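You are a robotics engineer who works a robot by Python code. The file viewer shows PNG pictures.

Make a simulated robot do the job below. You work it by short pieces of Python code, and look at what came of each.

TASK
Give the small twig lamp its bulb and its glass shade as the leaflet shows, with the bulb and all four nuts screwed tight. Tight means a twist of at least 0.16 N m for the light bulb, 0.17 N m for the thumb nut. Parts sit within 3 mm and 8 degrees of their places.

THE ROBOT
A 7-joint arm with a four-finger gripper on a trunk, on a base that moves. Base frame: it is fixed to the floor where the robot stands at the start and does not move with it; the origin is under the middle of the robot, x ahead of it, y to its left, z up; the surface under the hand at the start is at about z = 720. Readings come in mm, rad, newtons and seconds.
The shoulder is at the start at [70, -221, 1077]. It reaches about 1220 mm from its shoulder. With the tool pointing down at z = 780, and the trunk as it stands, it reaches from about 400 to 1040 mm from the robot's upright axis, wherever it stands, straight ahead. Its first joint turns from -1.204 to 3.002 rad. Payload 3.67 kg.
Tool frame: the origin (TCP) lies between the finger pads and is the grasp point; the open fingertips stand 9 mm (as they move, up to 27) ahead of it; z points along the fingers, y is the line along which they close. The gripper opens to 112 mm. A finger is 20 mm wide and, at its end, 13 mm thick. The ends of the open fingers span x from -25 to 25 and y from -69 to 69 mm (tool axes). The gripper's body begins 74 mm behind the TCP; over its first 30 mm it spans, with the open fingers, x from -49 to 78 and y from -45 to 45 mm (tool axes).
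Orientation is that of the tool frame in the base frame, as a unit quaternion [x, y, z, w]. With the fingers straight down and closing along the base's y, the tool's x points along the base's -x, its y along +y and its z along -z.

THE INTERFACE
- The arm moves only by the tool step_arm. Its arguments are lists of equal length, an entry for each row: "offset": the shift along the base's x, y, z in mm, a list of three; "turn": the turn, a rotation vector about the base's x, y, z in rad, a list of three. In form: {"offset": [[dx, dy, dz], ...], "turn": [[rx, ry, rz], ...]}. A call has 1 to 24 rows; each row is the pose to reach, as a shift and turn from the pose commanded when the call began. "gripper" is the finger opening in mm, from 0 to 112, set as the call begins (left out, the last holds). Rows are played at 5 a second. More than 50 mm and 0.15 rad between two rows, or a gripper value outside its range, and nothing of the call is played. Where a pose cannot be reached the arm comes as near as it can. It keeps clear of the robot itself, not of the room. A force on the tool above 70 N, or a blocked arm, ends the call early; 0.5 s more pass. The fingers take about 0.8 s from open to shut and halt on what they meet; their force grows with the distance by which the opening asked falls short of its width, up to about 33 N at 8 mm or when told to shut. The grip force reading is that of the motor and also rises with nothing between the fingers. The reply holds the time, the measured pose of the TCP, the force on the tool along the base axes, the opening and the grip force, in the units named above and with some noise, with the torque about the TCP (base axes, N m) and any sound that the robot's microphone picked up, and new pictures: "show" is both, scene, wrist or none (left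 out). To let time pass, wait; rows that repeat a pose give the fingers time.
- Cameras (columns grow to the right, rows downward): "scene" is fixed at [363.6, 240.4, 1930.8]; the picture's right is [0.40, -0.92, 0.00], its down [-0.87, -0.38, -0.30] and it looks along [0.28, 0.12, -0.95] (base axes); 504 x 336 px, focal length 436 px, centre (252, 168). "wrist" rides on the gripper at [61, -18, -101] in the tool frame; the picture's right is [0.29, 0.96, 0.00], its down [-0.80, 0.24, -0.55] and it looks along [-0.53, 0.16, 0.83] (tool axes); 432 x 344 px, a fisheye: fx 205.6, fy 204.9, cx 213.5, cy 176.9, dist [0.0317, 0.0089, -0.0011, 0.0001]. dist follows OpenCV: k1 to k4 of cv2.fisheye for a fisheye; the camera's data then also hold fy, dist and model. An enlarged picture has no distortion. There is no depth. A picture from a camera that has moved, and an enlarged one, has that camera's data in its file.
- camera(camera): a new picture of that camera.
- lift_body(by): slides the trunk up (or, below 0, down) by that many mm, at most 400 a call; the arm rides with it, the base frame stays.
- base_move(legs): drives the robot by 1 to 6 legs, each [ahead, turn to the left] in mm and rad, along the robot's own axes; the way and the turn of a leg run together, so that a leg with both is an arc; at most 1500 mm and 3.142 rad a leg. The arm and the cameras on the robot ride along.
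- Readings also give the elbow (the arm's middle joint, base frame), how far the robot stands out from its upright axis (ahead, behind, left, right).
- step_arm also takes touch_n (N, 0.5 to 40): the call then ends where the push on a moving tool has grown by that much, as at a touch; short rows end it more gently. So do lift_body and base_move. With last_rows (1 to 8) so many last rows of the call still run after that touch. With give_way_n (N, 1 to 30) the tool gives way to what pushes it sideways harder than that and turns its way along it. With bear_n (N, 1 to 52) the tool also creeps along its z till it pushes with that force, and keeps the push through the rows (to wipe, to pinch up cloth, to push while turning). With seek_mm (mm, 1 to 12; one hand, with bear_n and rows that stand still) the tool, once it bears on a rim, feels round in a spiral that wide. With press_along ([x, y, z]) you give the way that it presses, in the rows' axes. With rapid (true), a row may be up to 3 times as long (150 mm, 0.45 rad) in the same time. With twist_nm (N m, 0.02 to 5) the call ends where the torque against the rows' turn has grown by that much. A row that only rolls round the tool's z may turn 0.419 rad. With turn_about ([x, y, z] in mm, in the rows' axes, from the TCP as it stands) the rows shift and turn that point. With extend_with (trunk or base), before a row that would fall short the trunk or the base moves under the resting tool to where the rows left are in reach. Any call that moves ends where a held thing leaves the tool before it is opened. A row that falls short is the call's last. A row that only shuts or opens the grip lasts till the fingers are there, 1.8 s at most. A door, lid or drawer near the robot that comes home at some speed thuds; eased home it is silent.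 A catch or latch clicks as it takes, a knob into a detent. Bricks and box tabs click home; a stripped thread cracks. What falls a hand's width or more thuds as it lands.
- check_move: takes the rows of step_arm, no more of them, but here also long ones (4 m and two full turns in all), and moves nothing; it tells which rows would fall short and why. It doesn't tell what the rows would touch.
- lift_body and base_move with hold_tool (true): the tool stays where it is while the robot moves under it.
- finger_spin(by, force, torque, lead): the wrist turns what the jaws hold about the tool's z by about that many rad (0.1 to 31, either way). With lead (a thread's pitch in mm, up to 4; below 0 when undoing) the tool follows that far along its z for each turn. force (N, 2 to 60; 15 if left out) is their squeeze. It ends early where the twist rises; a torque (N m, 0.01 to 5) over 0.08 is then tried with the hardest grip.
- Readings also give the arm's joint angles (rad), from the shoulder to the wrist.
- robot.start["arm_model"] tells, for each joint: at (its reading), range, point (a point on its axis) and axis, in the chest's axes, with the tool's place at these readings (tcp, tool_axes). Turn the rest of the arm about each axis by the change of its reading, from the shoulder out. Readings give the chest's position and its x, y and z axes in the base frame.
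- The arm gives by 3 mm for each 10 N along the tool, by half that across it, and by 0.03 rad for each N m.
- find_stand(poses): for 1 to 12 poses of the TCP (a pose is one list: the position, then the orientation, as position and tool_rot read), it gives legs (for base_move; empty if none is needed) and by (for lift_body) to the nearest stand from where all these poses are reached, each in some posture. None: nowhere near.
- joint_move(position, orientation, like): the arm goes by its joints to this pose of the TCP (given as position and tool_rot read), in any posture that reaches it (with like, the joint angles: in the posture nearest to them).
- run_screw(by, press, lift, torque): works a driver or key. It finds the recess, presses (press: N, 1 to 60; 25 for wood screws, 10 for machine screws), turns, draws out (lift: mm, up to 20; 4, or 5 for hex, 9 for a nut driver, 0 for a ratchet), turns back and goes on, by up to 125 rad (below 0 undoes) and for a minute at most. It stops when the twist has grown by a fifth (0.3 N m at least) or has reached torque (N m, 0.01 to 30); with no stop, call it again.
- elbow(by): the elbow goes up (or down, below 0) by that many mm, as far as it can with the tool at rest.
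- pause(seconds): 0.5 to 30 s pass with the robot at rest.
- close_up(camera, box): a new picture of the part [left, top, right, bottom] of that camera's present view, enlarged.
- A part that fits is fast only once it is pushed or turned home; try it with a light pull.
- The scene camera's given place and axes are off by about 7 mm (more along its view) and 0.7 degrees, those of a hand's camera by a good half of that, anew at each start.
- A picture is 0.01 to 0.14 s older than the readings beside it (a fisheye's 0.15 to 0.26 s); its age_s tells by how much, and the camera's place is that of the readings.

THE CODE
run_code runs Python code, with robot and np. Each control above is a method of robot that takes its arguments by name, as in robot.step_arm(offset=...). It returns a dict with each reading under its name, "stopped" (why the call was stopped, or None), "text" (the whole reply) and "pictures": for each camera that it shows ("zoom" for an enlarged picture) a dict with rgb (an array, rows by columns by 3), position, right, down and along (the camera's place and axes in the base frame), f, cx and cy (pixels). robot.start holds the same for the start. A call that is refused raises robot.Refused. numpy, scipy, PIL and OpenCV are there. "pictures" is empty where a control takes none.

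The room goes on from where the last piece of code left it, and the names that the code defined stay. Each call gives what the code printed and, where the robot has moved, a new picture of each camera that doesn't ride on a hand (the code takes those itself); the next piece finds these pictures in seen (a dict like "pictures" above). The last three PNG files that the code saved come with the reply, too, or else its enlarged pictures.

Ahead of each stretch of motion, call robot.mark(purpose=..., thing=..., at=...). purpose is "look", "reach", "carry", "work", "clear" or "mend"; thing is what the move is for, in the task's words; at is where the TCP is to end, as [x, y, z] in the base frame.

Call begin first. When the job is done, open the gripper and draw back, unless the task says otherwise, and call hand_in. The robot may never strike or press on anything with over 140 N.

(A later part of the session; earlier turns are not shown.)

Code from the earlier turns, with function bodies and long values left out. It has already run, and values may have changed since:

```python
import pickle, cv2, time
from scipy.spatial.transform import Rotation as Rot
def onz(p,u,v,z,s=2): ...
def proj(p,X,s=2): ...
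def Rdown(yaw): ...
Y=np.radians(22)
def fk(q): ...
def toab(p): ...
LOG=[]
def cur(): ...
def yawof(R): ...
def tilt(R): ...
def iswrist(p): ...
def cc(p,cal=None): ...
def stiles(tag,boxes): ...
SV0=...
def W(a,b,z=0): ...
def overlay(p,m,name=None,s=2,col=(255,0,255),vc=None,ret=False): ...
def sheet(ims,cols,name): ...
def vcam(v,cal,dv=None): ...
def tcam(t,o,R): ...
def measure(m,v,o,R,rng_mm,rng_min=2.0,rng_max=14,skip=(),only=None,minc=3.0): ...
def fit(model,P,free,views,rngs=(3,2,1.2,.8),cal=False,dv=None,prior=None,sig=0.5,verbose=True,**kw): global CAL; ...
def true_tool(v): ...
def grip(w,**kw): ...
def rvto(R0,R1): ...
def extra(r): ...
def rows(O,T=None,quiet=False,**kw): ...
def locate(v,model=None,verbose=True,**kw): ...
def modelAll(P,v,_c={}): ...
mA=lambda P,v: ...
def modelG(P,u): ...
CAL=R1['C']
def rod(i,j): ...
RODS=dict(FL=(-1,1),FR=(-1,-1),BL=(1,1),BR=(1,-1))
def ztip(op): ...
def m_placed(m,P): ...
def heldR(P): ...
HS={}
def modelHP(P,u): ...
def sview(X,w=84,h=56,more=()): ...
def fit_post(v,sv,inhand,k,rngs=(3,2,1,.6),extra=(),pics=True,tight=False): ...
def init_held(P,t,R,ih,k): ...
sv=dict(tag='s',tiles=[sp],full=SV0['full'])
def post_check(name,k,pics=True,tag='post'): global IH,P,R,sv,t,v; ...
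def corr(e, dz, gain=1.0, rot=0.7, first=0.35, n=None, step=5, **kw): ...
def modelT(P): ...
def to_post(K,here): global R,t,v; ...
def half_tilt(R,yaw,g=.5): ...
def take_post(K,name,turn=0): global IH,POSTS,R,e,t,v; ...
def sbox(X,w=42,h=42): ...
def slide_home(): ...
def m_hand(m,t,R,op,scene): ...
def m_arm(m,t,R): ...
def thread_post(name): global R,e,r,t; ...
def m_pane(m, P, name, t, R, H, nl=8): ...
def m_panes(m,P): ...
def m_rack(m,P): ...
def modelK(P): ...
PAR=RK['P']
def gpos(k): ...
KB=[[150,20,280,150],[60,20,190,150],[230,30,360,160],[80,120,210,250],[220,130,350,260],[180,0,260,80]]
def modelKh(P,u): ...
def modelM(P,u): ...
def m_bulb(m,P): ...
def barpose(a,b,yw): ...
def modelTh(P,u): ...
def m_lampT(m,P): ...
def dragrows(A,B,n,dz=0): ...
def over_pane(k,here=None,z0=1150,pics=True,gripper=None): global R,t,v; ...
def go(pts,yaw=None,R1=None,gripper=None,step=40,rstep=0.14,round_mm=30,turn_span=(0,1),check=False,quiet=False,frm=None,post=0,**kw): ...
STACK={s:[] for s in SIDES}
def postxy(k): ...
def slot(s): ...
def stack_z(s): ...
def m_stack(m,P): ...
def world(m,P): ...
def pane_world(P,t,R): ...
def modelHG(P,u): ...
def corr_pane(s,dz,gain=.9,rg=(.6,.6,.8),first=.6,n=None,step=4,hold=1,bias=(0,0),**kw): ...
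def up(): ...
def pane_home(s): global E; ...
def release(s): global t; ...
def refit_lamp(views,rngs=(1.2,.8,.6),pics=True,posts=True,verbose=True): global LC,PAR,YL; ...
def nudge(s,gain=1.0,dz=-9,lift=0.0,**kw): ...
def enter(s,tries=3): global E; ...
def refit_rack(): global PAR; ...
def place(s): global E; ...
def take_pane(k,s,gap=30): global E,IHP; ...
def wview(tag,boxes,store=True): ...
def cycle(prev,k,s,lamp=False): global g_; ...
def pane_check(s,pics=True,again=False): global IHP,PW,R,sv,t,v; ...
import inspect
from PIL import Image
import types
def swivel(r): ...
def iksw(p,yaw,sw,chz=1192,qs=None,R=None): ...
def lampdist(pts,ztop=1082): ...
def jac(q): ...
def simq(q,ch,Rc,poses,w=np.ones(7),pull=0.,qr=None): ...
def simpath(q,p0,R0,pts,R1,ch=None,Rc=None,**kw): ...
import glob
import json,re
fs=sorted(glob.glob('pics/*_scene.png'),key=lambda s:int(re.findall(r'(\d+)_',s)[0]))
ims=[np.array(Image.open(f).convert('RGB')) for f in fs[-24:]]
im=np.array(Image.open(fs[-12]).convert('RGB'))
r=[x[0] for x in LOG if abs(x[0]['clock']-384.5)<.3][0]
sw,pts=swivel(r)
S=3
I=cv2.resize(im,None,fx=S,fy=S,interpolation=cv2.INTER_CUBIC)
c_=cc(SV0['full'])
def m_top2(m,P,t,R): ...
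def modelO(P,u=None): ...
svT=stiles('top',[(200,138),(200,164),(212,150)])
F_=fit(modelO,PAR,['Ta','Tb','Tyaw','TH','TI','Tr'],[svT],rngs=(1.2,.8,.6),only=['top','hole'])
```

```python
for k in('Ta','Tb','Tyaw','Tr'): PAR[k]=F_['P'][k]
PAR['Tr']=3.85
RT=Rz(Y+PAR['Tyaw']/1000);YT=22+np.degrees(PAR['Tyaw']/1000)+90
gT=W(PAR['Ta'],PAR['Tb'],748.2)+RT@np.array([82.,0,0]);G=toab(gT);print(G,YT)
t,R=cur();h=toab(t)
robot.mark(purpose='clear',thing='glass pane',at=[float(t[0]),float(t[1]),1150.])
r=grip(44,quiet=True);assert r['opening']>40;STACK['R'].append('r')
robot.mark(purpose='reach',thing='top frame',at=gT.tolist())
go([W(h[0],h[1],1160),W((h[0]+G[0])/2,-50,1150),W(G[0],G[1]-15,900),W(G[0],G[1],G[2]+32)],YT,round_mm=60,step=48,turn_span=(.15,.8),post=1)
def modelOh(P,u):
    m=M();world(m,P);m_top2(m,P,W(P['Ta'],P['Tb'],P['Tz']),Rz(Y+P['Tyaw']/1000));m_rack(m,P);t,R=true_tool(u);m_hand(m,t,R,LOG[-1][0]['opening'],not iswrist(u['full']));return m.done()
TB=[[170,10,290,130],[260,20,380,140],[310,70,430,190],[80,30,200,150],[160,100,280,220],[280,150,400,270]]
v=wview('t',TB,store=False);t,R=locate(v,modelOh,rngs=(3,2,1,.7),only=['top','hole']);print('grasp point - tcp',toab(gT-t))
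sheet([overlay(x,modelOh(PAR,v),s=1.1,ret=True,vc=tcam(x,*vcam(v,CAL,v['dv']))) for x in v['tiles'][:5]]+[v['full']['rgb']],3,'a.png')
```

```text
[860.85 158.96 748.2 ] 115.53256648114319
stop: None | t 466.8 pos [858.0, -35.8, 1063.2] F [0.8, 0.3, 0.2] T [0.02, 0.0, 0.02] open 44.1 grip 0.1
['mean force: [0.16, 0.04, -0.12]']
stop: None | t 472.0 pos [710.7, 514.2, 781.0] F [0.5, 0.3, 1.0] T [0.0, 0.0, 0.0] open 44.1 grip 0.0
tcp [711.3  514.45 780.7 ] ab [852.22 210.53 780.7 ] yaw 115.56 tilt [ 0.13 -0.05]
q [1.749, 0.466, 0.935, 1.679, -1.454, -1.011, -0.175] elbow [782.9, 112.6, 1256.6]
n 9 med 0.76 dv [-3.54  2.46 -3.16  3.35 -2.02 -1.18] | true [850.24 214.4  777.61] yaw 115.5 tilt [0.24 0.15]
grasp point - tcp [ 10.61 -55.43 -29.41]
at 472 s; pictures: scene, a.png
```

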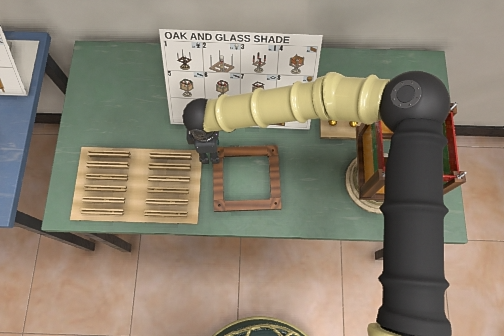

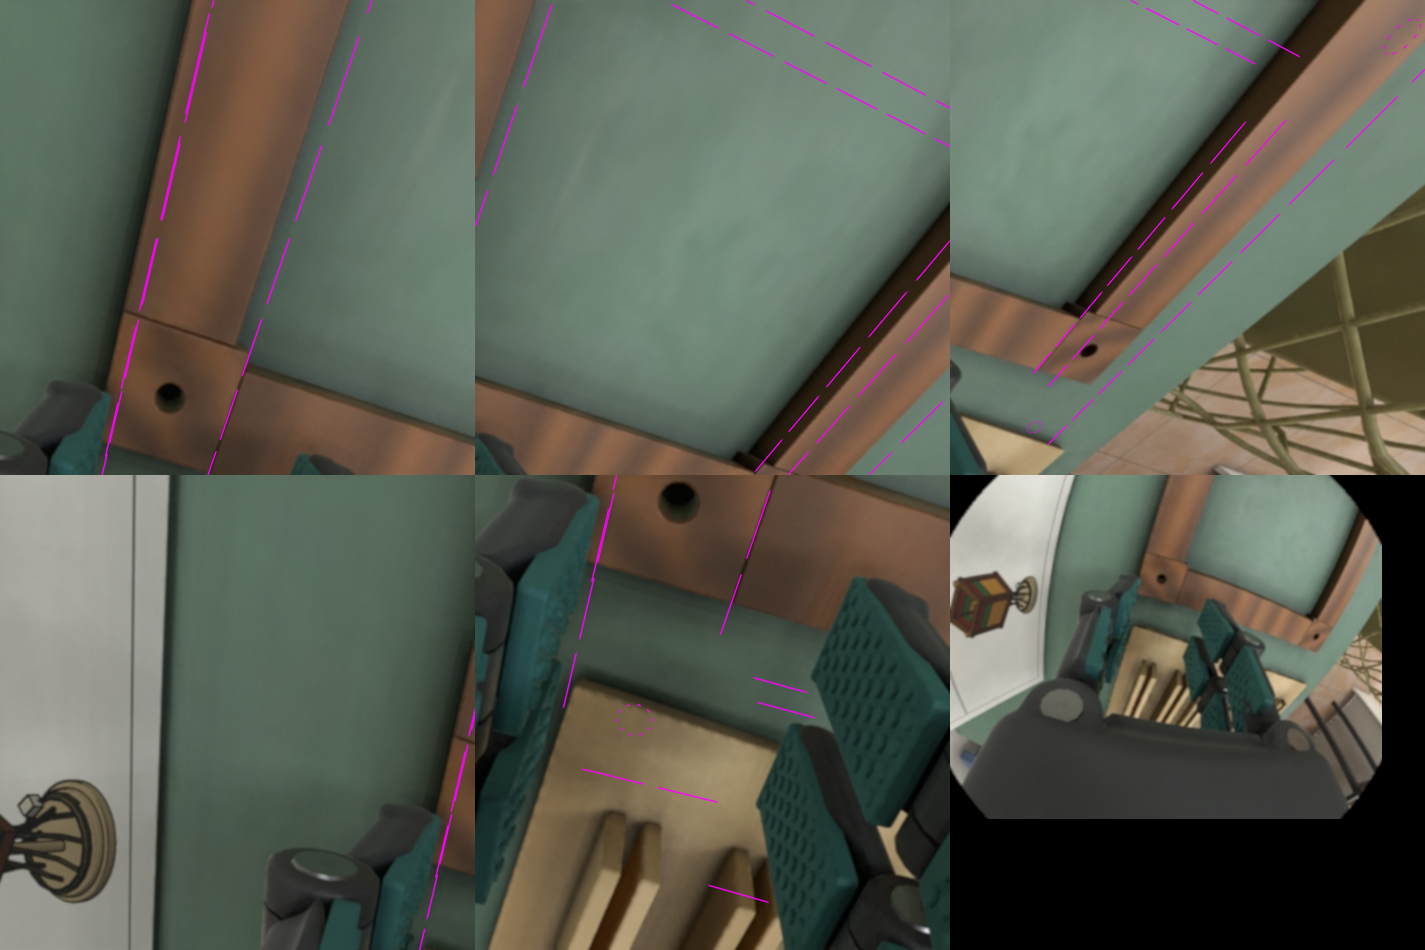

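```python
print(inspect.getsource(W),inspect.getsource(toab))
RT=Rz(Y)
import dis
def gl(code):
    s={i.argval for i in dis.get_instructions(code) if i.opname=='LOAD_GLOBAL'}
    for c in code.co_consts:
        if isinstance(c,types.CodeType): s|=gl(c)
    return s
used={}
for k_,f_ in list(globals().items()):
    if isinstance(f_,types.FunctionType) and f_.__globals__ is globals():
        for n_ in gl(f_.__code__):
            if n_ in globals() and not isinstance(globals()[n_],(types.FunctionType,types.ModuleType,type)): used.setdefault(n_,[]).append(k_)
print({k_:x[:4] for k_,x in used.items()})
print(toab(W(787,105,0)),np.degrees(Y))
RF=Rz(Y+PAR['Tyaw']/1000)
gT=W(PAR['Ta'],PAR['Tb'],748.2)+RF@np.array([82.,0,0]);print(toab(gT))
v['dv']=np.zeros(6);t,R=locate(v,modelOh,rngs=(3,2,1,.7),only=['top','hole']);print('grasp point - tcp',toab(gT-t))
sheet([overlay(x,modelOh(PAR,v),s=1.1,ret=True,vc=tcam(x,*vcam(v,CAL,v['dv']))) for x in v['tiles'][:5]]+[v['full']['rgb']],3,'a.png')
```

```text
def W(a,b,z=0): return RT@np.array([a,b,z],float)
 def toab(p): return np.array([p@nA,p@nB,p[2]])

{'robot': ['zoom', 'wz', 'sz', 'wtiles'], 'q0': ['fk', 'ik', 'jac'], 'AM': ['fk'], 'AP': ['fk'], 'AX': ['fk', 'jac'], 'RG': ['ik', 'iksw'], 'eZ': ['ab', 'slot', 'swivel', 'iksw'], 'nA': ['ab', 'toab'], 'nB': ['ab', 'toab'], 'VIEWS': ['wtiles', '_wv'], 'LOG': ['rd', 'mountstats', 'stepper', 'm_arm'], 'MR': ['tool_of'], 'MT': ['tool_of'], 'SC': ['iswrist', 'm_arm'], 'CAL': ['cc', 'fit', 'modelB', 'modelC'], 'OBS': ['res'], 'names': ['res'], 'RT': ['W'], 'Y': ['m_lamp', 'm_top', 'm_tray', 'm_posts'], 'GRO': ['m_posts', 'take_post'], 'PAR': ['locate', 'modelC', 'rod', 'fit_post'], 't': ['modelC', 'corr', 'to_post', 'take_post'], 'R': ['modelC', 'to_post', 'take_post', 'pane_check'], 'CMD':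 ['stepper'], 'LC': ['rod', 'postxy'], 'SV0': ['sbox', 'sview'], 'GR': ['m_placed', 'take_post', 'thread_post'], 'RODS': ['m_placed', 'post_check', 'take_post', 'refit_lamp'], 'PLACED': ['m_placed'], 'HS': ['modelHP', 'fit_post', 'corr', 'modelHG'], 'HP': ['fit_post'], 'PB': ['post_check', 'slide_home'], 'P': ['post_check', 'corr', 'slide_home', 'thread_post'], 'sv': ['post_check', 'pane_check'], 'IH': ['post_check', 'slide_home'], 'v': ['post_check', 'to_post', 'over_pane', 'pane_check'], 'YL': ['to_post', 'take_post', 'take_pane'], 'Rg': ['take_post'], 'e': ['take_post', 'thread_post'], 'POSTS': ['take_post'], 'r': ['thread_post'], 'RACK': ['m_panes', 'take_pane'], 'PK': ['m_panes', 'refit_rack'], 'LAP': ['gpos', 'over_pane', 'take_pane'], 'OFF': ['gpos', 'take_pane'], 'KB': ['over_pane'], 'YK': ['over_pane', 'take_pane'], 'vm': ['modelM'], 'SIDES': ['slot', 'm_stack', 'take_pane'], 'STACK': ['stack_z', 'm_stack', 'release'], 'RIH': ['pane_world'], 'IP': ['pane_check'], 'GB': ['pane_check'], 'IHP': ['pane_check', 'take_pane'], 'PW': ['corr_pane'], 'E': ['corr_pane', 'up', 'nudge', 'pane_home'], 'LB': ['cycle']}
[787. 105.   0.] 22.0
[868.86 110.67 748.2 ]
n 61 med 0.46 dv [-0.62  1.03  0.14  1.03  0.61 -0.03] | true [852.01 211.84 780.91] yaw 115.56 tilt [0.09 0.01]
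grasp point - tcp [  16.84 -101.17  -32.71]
at 472 s; pictures: a.png
```

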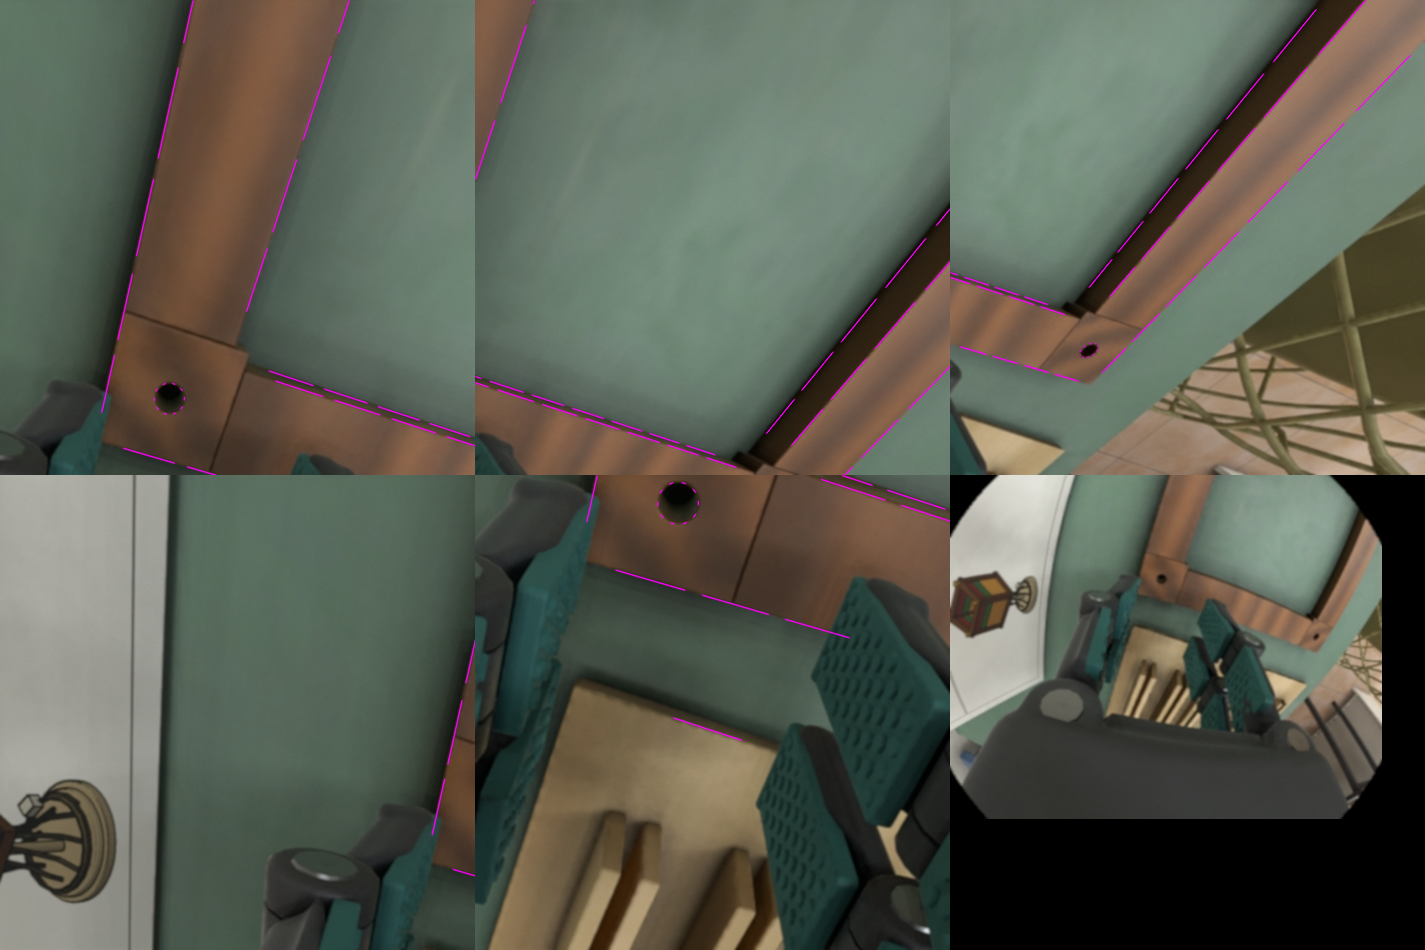

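```python
o,n=simpath(LOG[-1][0]['joint angles'],t,R,[gT+[0,0,18],gT],Rdown(np.radians(YT)).as_matrix());cl=np.min([lampdist(x[1]) for x in o],0);print(cl);assert cl.min()>72
robot.mark(purpose='reach',thing='top frame',at=gT.tolist())
go([gT+[0,0,17]],R1=R,frm=(t,R),step=30,post=1)
v=wview('t',TB,store=False);t,R=locate(v,modelOh,rngs=(3,2,1,.7),only=['top','hole']);print('grasp point - tcp',toab(gT-t))
sheet([overlay(x,modelOh(PAR,v),s=1.1,ret=True,vc=tcam(x,*vcam(v,CAL,v['dv']))) for x in v['tiles'][:5]]+[v['full']['rgb']],3,'a.png')
print(lampdist(swivel(LOG[-1][0])[1]))
```

```text
[154.  80.  76.]
stop: None | t 473.4 pos [765.1, 425.6, 766.3] F [-0.6, 0.1, 0.4] T [0.02, 0.01, -0.02] open 44.1 grip 0.0
tcp [765.37 425.95 766.26] ab [869.21 108.22 766.26] yaw 115.62 tilt [0.14 0.04]
q [1.756, 0.635, 0.89, 1.752, -1.517, -0.986, -0.255] elbow [802.6, 24.9, 1249.9]
n 28 med 0.2 dv [-1.83  0.45 -0.01  0.09  0.97 -1.79] | true [867.7  109.41 766.3 ] yaw 115.52 tilt [0.08 0.04]
grasp point - tcp [  1.16   1.27 -18.1 ]
[160.  88.  81.]
at 473 s; pictures: scene, a.png
```

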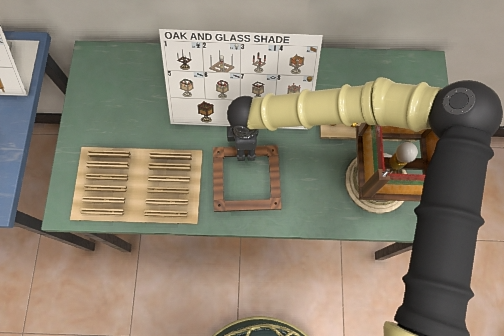

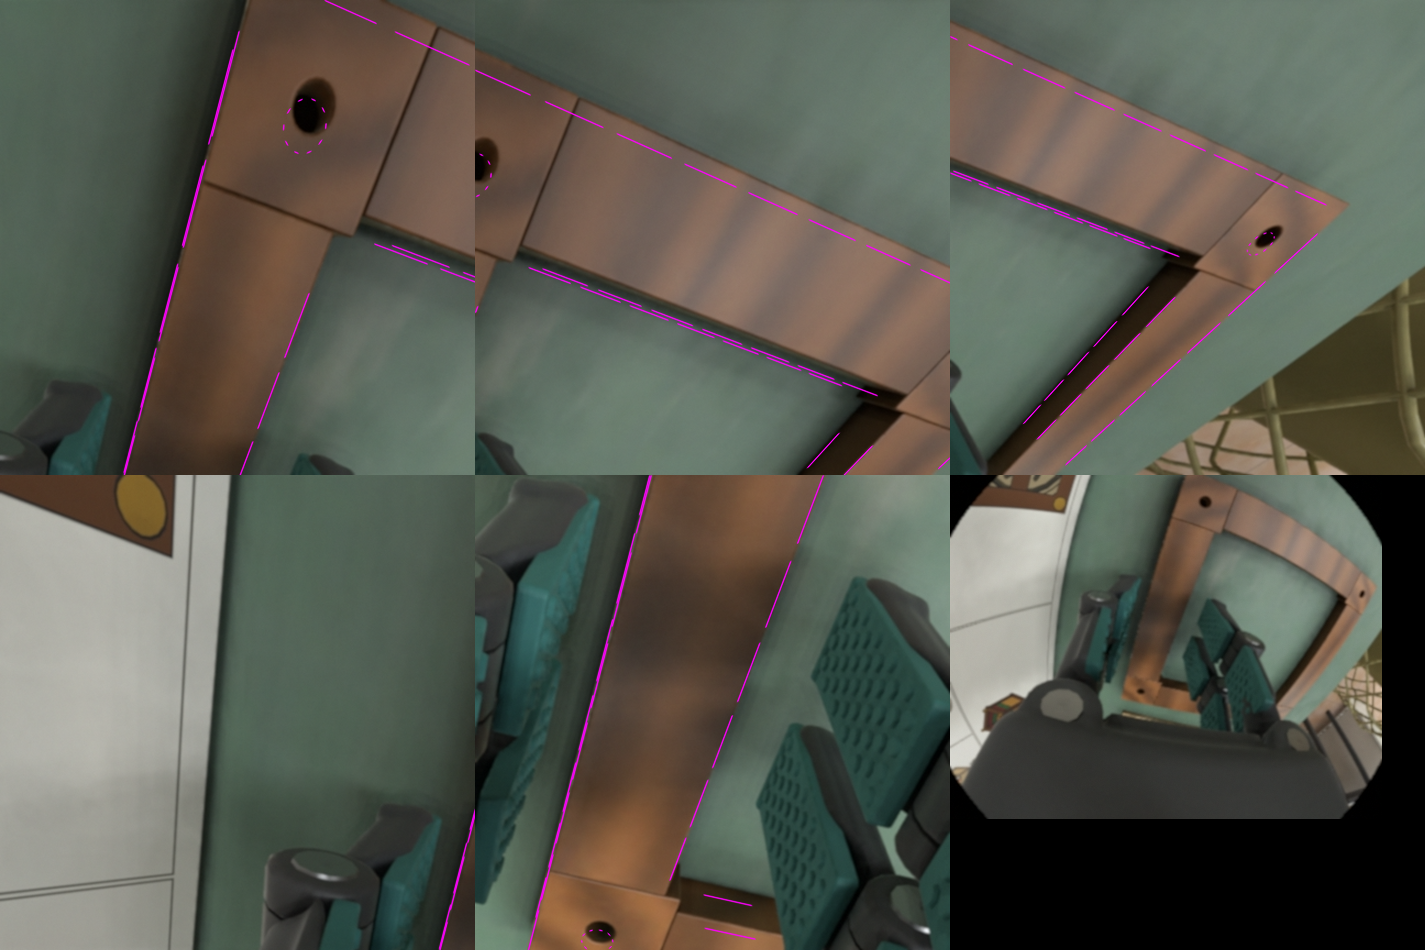

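```python
TB=[[200,0,320,100],[270,20,390,130],[330,70,431,190],[160,60,280,180],[150,150,250,250],[320,140,420,250],[225,5,285,55]]
def locate_ms(v,model,only,starts=(-3,0,3),rngs=(2,1.5,1,.6),dv=(2.,2.5),skip=()):
    best=None
    for da in starts:
        for db in starts:
            v['dv']=np.r_[W(da,db,0),0,0,0];v.pop('mask',None) if False else None
            F_=fit(model,PAR,[],[v],rngs=rngs,dv=dv,verbose=False,only=only,skip=skip);sc=np.sum(1/(1+(F_['rs'][0]/.8)**2))
            if best is None or sc>best[0]: best=(sc,F_)
    v['dv']=best[1]['D'][0];t,R=true_tool(v);print('n',len(best[1]['rs'][0]),'score',round(best[0],1),'dv',v['dv'],'true',toab(t),'yaw',round(np.degrees(yawof(R)),2),'tilt',tilt(R));return t,R
v=wview('t',TB,store=False);t,R=locate_ms(v,modelOh,['top','hole']);print('grasp point - tcp',toab(gT-t))
sheet([overlay(x,modelOh(PAR,v),s=1.1,ret=True,vc=tcam(x,*vcam(v,CAL,v['dv']))) for x in v['tiles'][:6]],3,'a.png')
```

```text
n 71 score 47.8 dv [-2.92  3.46  0.34  0.19  0.46  0.61] true [867.72 112.55 766.63] yaw 115.65 tilt [0.11 0.05]
grasp point - tcp [  1.13  -1.88 -18.43]
at 473 s; pictures: a.png
```

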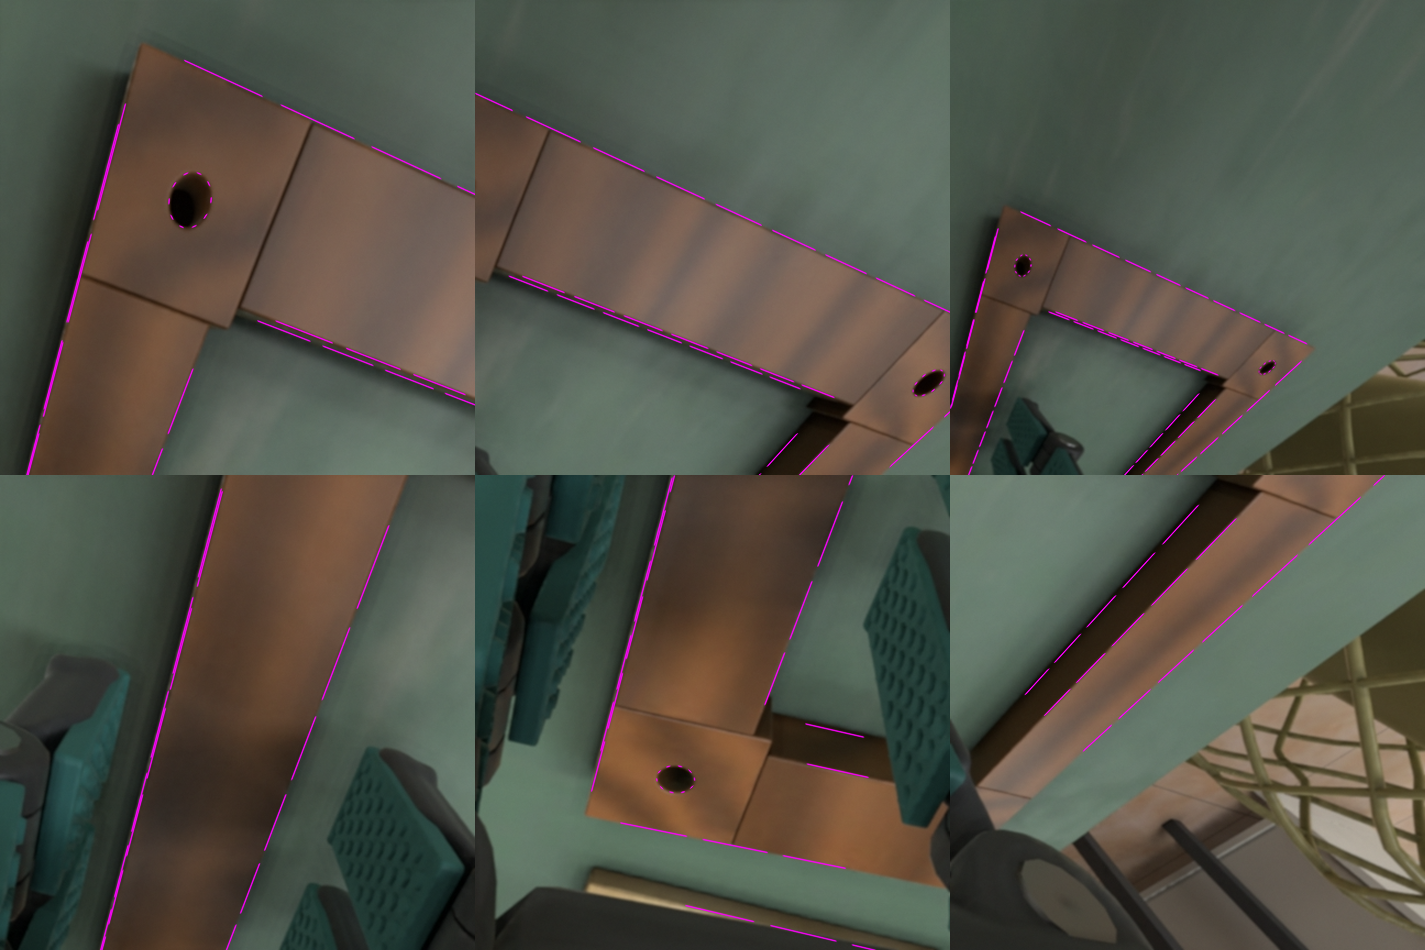

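```python
d=gT-t;d[:2]*=.7
r=go(t+d,R1=R,frm=(t,R),step=7,touch_n=4,post=1)
v=wview('t',TB,store=False);t,R=locate_ms(v,modelOh,['top','hole']);print('grasp point - tcp',toab(gT-t))
assert abs(toab(gT-t)[0])<3 and abs((gT-t)[2])<1.8
r=grip(0)
v=wview('t',TB,store=False);t,R=locate_ms(v,modelOh,['top','hole'])
sheet([overlay(x,modelOh(PAR,v),s=1.1,ret=True,vc=tcam(x,*vcam(v,CAL,v['dv']))) for x in v['tiles'][:6]],3,'a.png')
```

```text
stop: None | t 474.6 pos [765.3, 426.9, 747.9] F [0.0, -0.2, -0.6] T [-0.03, 0.0, -0.01] open 44.1 grip 0.1
tcp [766.72 426.66 748.98] ab [870.72 108.37 748.98] yaw 115.59 tilt [0.1  0.03]
q [1.735, 0.62, 0.876, 1.731, -1.525, -0.963, -0.253] elbow [802.5, 32.6, 1243.4]
n 68 score 44.4 dv [-0.95  0.58 -0.57 -1.38 -0.66  1.17] true [869.99 109.09 748.32] yaw 115.66 tilt [ 0.13 -0.05]
grasp point - tcp [-1.14  1.59 -0.12]
stop: None | t 475.4 pos [765.5, 426.4, 748.2] F [0.1, 0.4, 1.0] T [-0.09, -0.19, 0.0] open 28.2 grip 32.4
['mean force: [-0.2, 0.13, 0.64]']
tcp [764.9  427.25 747.58] ab [869.25 109.6  747.58] yaw 115.6 tilt [0.03 0.09]
n 62 score 39.9 dv [-0.08 -0.03  0.18 -1.8  -1.01  0.34] true [869.18 109.39 747.63] yaw 115.62 tilt [ 0.09 -0.02]
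at 475 s; pictures: scene, a.png
```

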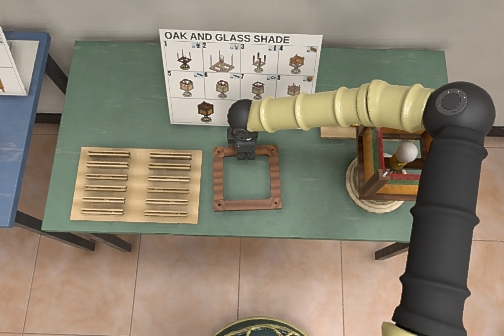

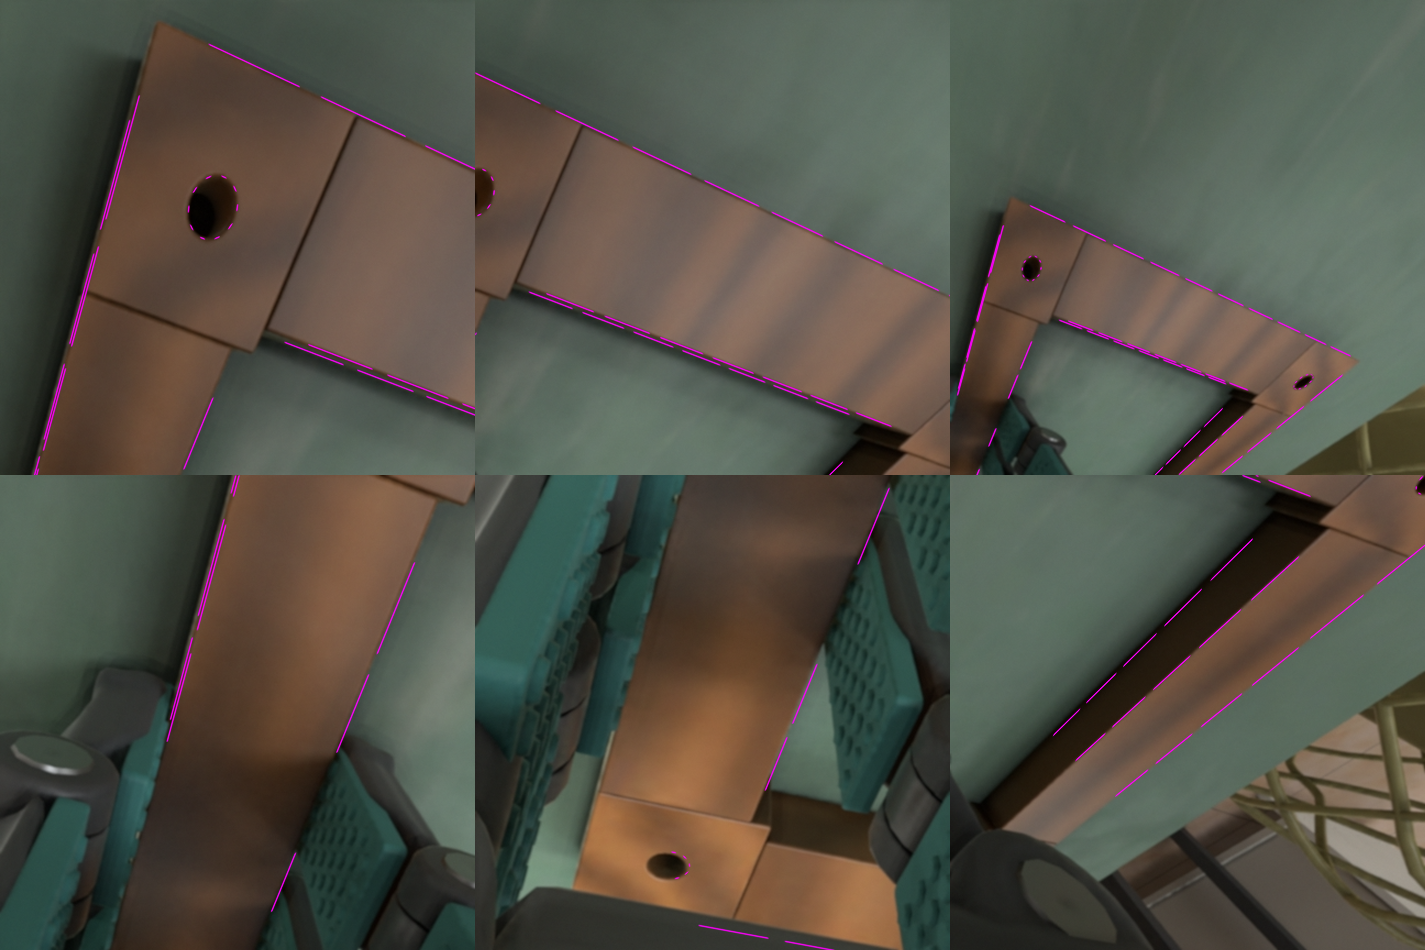

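```python
FP=['fx','fy','fz','frx','fry','frz']
RFH=R.T@Rz(Y+PAR['Tyaw']/1000);RFH=np.round(RFH);print(RFH)
c0_=R.T@(W(PAR['Ta'],PAR['Tb'],PAR['Tz'])-t);rv0=Rot.from_matrix(R.T@Rz(Y+PAR['Tyaw']/1000)@RFH.T).as_rotvec()*1000
FH=dict(zip(FP,np.r_[c0_,rv0]));print(FH)
def frame_world(P,t,R): return t+R@np.array([P['fx'],P['fy'],P['fz']]),R@Rv(np.array([P['frx'],P['fry'],P['frz']])/1000)@RFH
def modelHF(P,u):
    m=M();world(m,P);m_rack(m,P);m_top2(m,P,*frame_world(P,HS['t'],HS['R']));m_hand(m,HS['t'],HS['R'],28,not iswrist(u['full']));return m.done()
def fit_held_frame(v,views=(),starts=(0,),rngs=(2,1.5,1,.6),sg=(2,2,2,30,15,10)):
    global FH
    best=None
    for s_ in starts:
        Q=dict(PAR);Q.update(FH);Q['frx']+=s_;Q['fz']+=s_*.082
        F_=fit(modelHF,Q,FP,[v,*views],rngs=rngs,only=['top','hole'],prior={k:(Q[k],x) for k,x in zip(FP,sg)},verbose=False);sc=sum(np.sum(1/(1+(a/.8)**2)) for a in F_['rs'])
        if best is None or sc>best[0]: best=(sc,F_)
    F_=best[1];FH={k:F_['P'][k] for k in FP};print('held n',[len(a) for a in F_['rs']],'score',round(best[0],1),np.array(list(FH.values())));return F_
cL=W(PAR['La'],PAR['Lb'],0);RL=Rz(Y+PAR['Lyaw']/1000)
tF=cL+RL@np.array([82.,0,0])+[0,0,1053.6+12+FH['fz']]
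robot.mark(purpose='carry',thing='top frame',at=tF.tolist())
r=rows([[0,0,3],[0,0,10],[0,0,22],[0,0,35],[0,0,35]])
v=wview('t',TB,store=False);t,R=true_tool(v);HS.update(t=t,R=R)
F_=fit_held_frame(v,starts=(-40,-20,0,20,40,60))
sheet([overlay(x,F_['m'][0],s=1.1,ret=True,vc=tcam(x,*vcam(v,CAL))) for x in v['tiles'][:6]],3,'a.png')
```

```text
[[ 0. -1.  0.]
 [-1. -0. -0.]
 [ 0. -0. -1.]]
{'fx': np.float64(-1.437084872673804), 'fy': np.float64(82.25721037925933), 'fz': np.float64(16.105008822358432), 'frx': np.float64(-1.2296366174087021), 'fry': np.float64(-0.9167454945392716), 'frz': np.float64(1.5487713706903588)}
stop: None | t 476.6 pos [764.3, 425.1, 781.3] F [-0.8, 0.0, -1.8] T [0.05, -0.14, 0.02] open 28.2 grip 32.3
tcp [764.19 425.94 783.31] ab [868.11 108.65 783.31] yaw 115.73 tilt [0.31 0.13]
held n [60] score 34.6 [-1.49 81.8  15.66 -2.53 -2.95  3.33]
at 477 s; pictures: scene, a.png
```

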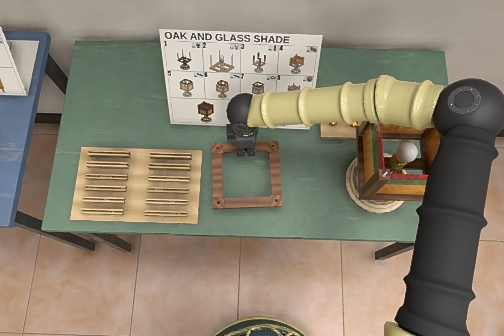

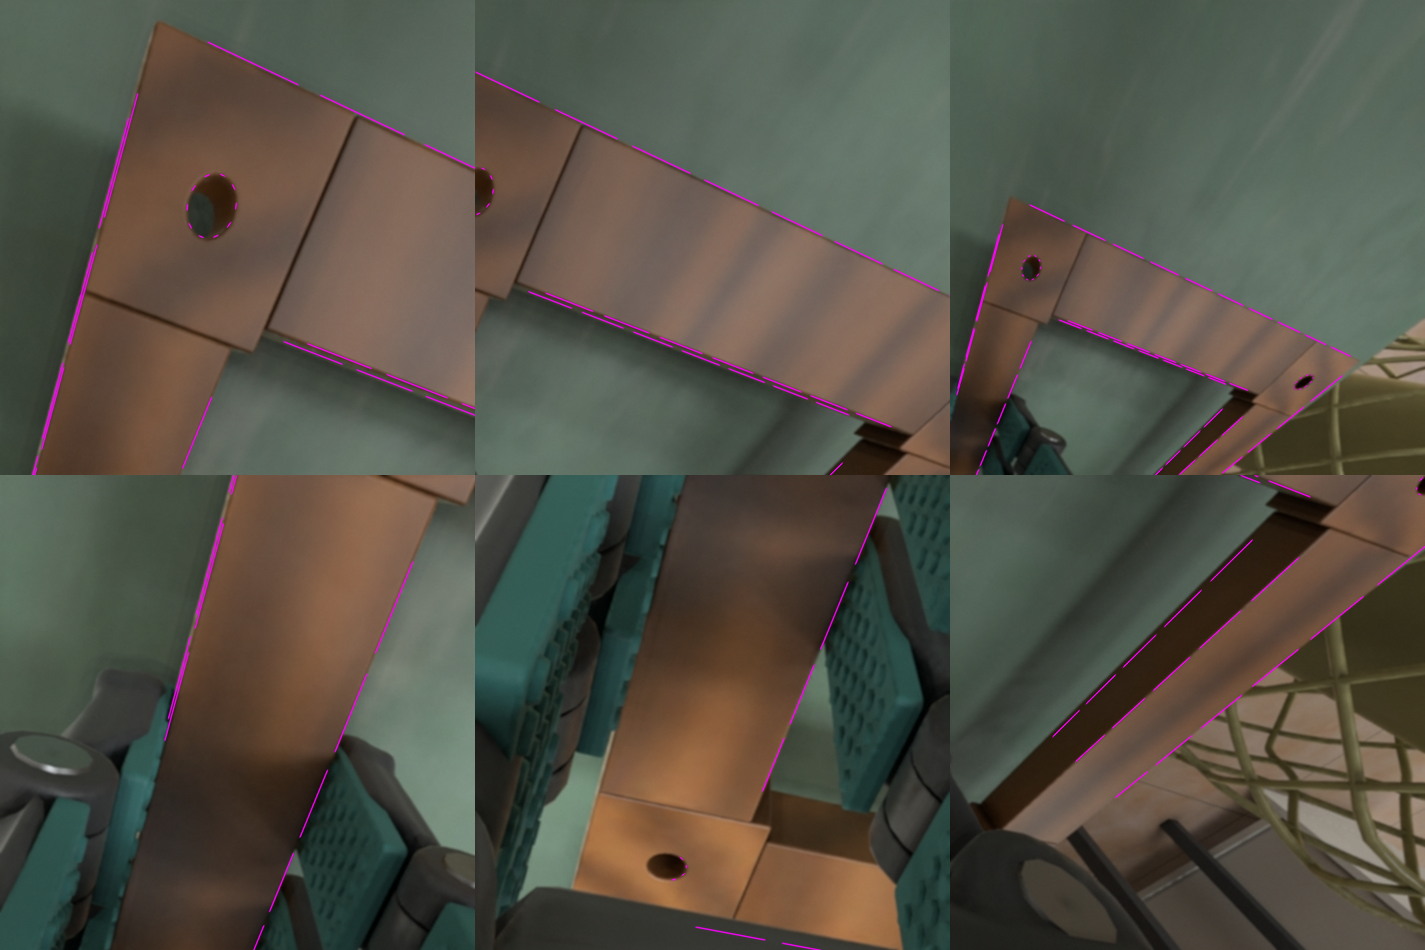

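```python
def tool_for_frame(c,Rw):
    Rt=Rw@RFH.T@Rv(np.array([FH['frx'],FH['fry'],FH['frz']])/1000).T;return c-Rt@np.array([FH['fx'],FH['fy'],FH['fz']]),Rt
tH,RH=tool_for_frame(cL+[0,0,1078.7+20+12],RL);H_=toab(tH);print(H_,tilt(RH))
R1=half_tilt(R,np.degrees(yawof(RH)),.7)
pts=[W(869,95,950),W(868,-25,1150),W(H_[0],H_[1],1148),tH]
o,n=simpath(LOG[-1][0]['joint angles'],t,R,pts,R1,round_mm=50,step=42);print(n,np.min([lampdist(x[1]) for x in o],0))
go(pts,R1=R1,round_mm=50,step=42,post=1)
def frame_err(c,Rw):
    E={k:RL.T@(c+Rw@np.array([i*80,j*80,-12.])-(cL+RL@np.array([i*80,j*80,PAR['Ltip']]))) for k,(i,j) in RODS.items()}
    print('>>>',{k:x.round(2).tolist() for k,x in E.items()},'rot mrad',1000*RL.T@rvto(RL,Rw));return E
def frame_check(pics=True,sg=(.5,.5,.5,3,3,2)):
    global t,R,v,sv,FW
    v=wview('t',TB,store=False);t,R=true_tool(v);HS.update(t=t,R=R)
    Q=dict(PAR);Q.update(FH)
    best=None
    for da,db in[(0,0),(2.5,0),(-2.5,0),(0,2.5),(0,-2.5)]:
        v['dv']=np.r_[W(da,db,0),0,0,0];t,R=true_tool(v);HS.update(t=t,R=R)
        F0=fit(modelHF,Q,[],[v],rngs=(2,1.5,1,.6),dv=(2,2.5),verbose=False,only=['lamp','stud','tip','sock','pp','tray','bulb']);sc=np.sum(1/(1+(F0['rs'][0]/.8)**2))
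        if best is None or sc>best[0]: best=(sc,F0)
    v['dv']=best[1]['D'][0];t,R=true_tool(v);HS.update(t=t,R=R);print('wrist loc n',len(best[1]['rs'][0]),round(best[0],1),v['dv'])
    c,Rw=frame_world(Q,t,R);print('wrist only:');frame_err(c,Rw)
    sv=sview(c+Rw@[-60,60,0],more=[c+Rw@[i*60,j*60,0] for i,j in((-1,-1),(1,1),(1,-1))])
    F1=fit(modelHF,Q,FP,[sv],rngs=(2.5,1.5,1,.6),only=['top','hole'],prior={k:(Q[k],x) for k,x in zip(FP,(3,3,.5,3,3,6))},verbose=False)
    print('scene n',len(F1['rs'][0]),np.median(abs(F1['rs'][0])).round(2));c2,Rw2=frame_world(F1['P'],t,R);E=frame_err(c2,Rw2);FW=((c,Rw),(c2,Rw2))
    if pics:
        sheet([overlay(x,F1['m'][0],s=1.3,ret=True) for x in sv['tiles']],2,'b.png')
        sheet([overlay(x,modelHF(Q,v),s=1.1,ret=True,vc=tcam(x,*vcam(v,CAL,v['dv']))) for x in v['tiles'][:5]+v['tiles'][6:]],3,'a.png')
    return E
EF=frame_check()
```

```text
[ 865.88 -274.63 1126.57] [ 0.2 -0.1]
17 [181. 117. 105.]
stop: None | t 480.6 pos [906.1, 69.7, 1124.4] F [0.1, 0.3, -1.9] T [0.0, -0.16, 0.02] open 28.2 grip 32.5
tcp [ 906.92   70.41 1124.09] ab [ 867.26 -274.46 1124.09] yaw 111.78 tilt [-0.19  0.03]
q [2.402, 1.379, 0.939, 1.89, -1.374, -1.707, -0.759] elbow [697.8, -357.8, 1274.0]
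wrist loc n 33 27.1 [ 0.87 -1.38 -1.   -0.77  0.53  0.15]
wrist only:
>>> {'FL': [1.49, -1.22, 17.84], 'FR': [1.35, -1.22, 17.17], 'BL': [1.49, -1.35, 16.84], 'BR': [1.35, -1.35, 16.17]} rot mrad [ 4.16  6.25 -0.86]
scene n 120 0.23
>>> {'FL': [0.95, 0.13, 17.95], 'FR': [0.92, 0.13, 17.66], 'BL': [0.95, 0.1, 17.14], 'BR': [0.92, 0.1, 16.85]} rot mrad [ 1.84  5.05 -0.19]
at 481 s; pictures: scene, b.png, a.png
```

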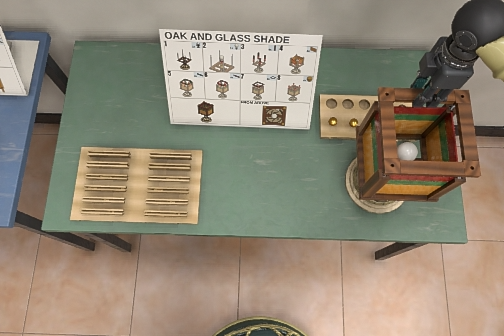

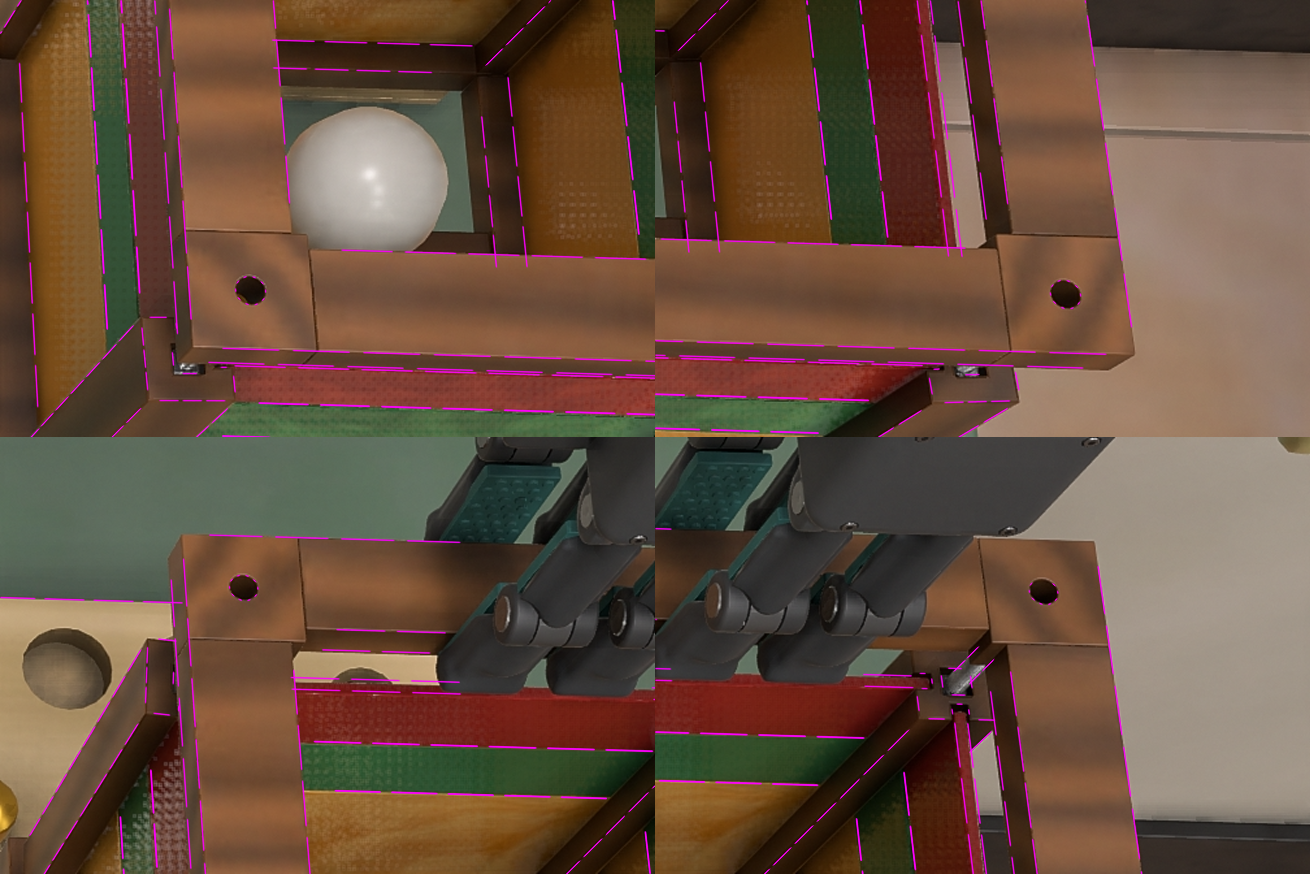

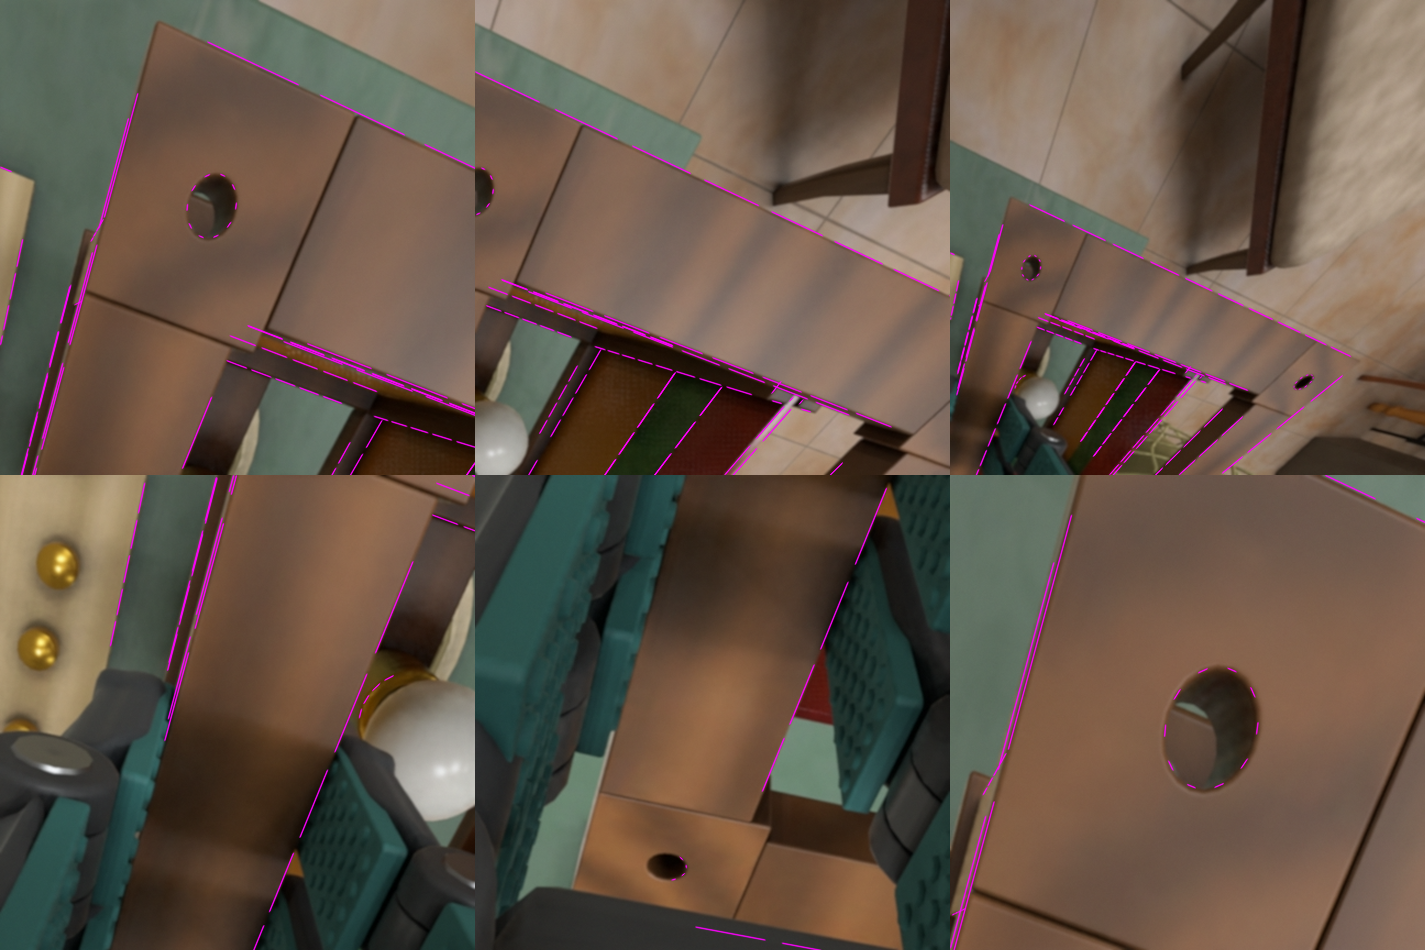

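```python
d=RL@np.array([-.95,.4,0])
r=rows([d*.6+[0,0,-4],d+[0,0,-9],d+[0,0,-13],d+[0,0,-13]],quiet=True)
EF=frame_check()
```

```text
stop: None | t 482.0 pos [906.1, 67.2, 1112.2] F [0.2, 0.4, -2.0] T [0.05, -0.15, -0.02] open 28.2 grip 32.5
wrist loc n 34 24.3 [ 0.04  1.01 -0.31  0.87 -1.23  0.44]
wrist only:
>>> {'FL': [1.04, -1.25, 7.66], 'FR': [0.94, -1.25, 6.68], 'BL': [1.03, -1.35, 6.44], 'BR': [0.94, -1.34, 5.45]} rot mrad [ 6.14  7.66 -0.59]
scene n 122 0.31
>>> {'FL': [0.01, -0.29, 7.29], 'FR': [-0.05, -0.29, 6.45], 'BL': [0.0, -0.34, 6.06], 'BR': [-0.05, -0.34, 5.23]} rot mrad [ 5.22  7.67 -0.32]
at 482 s; pictures: scene, b.png, a.png
```

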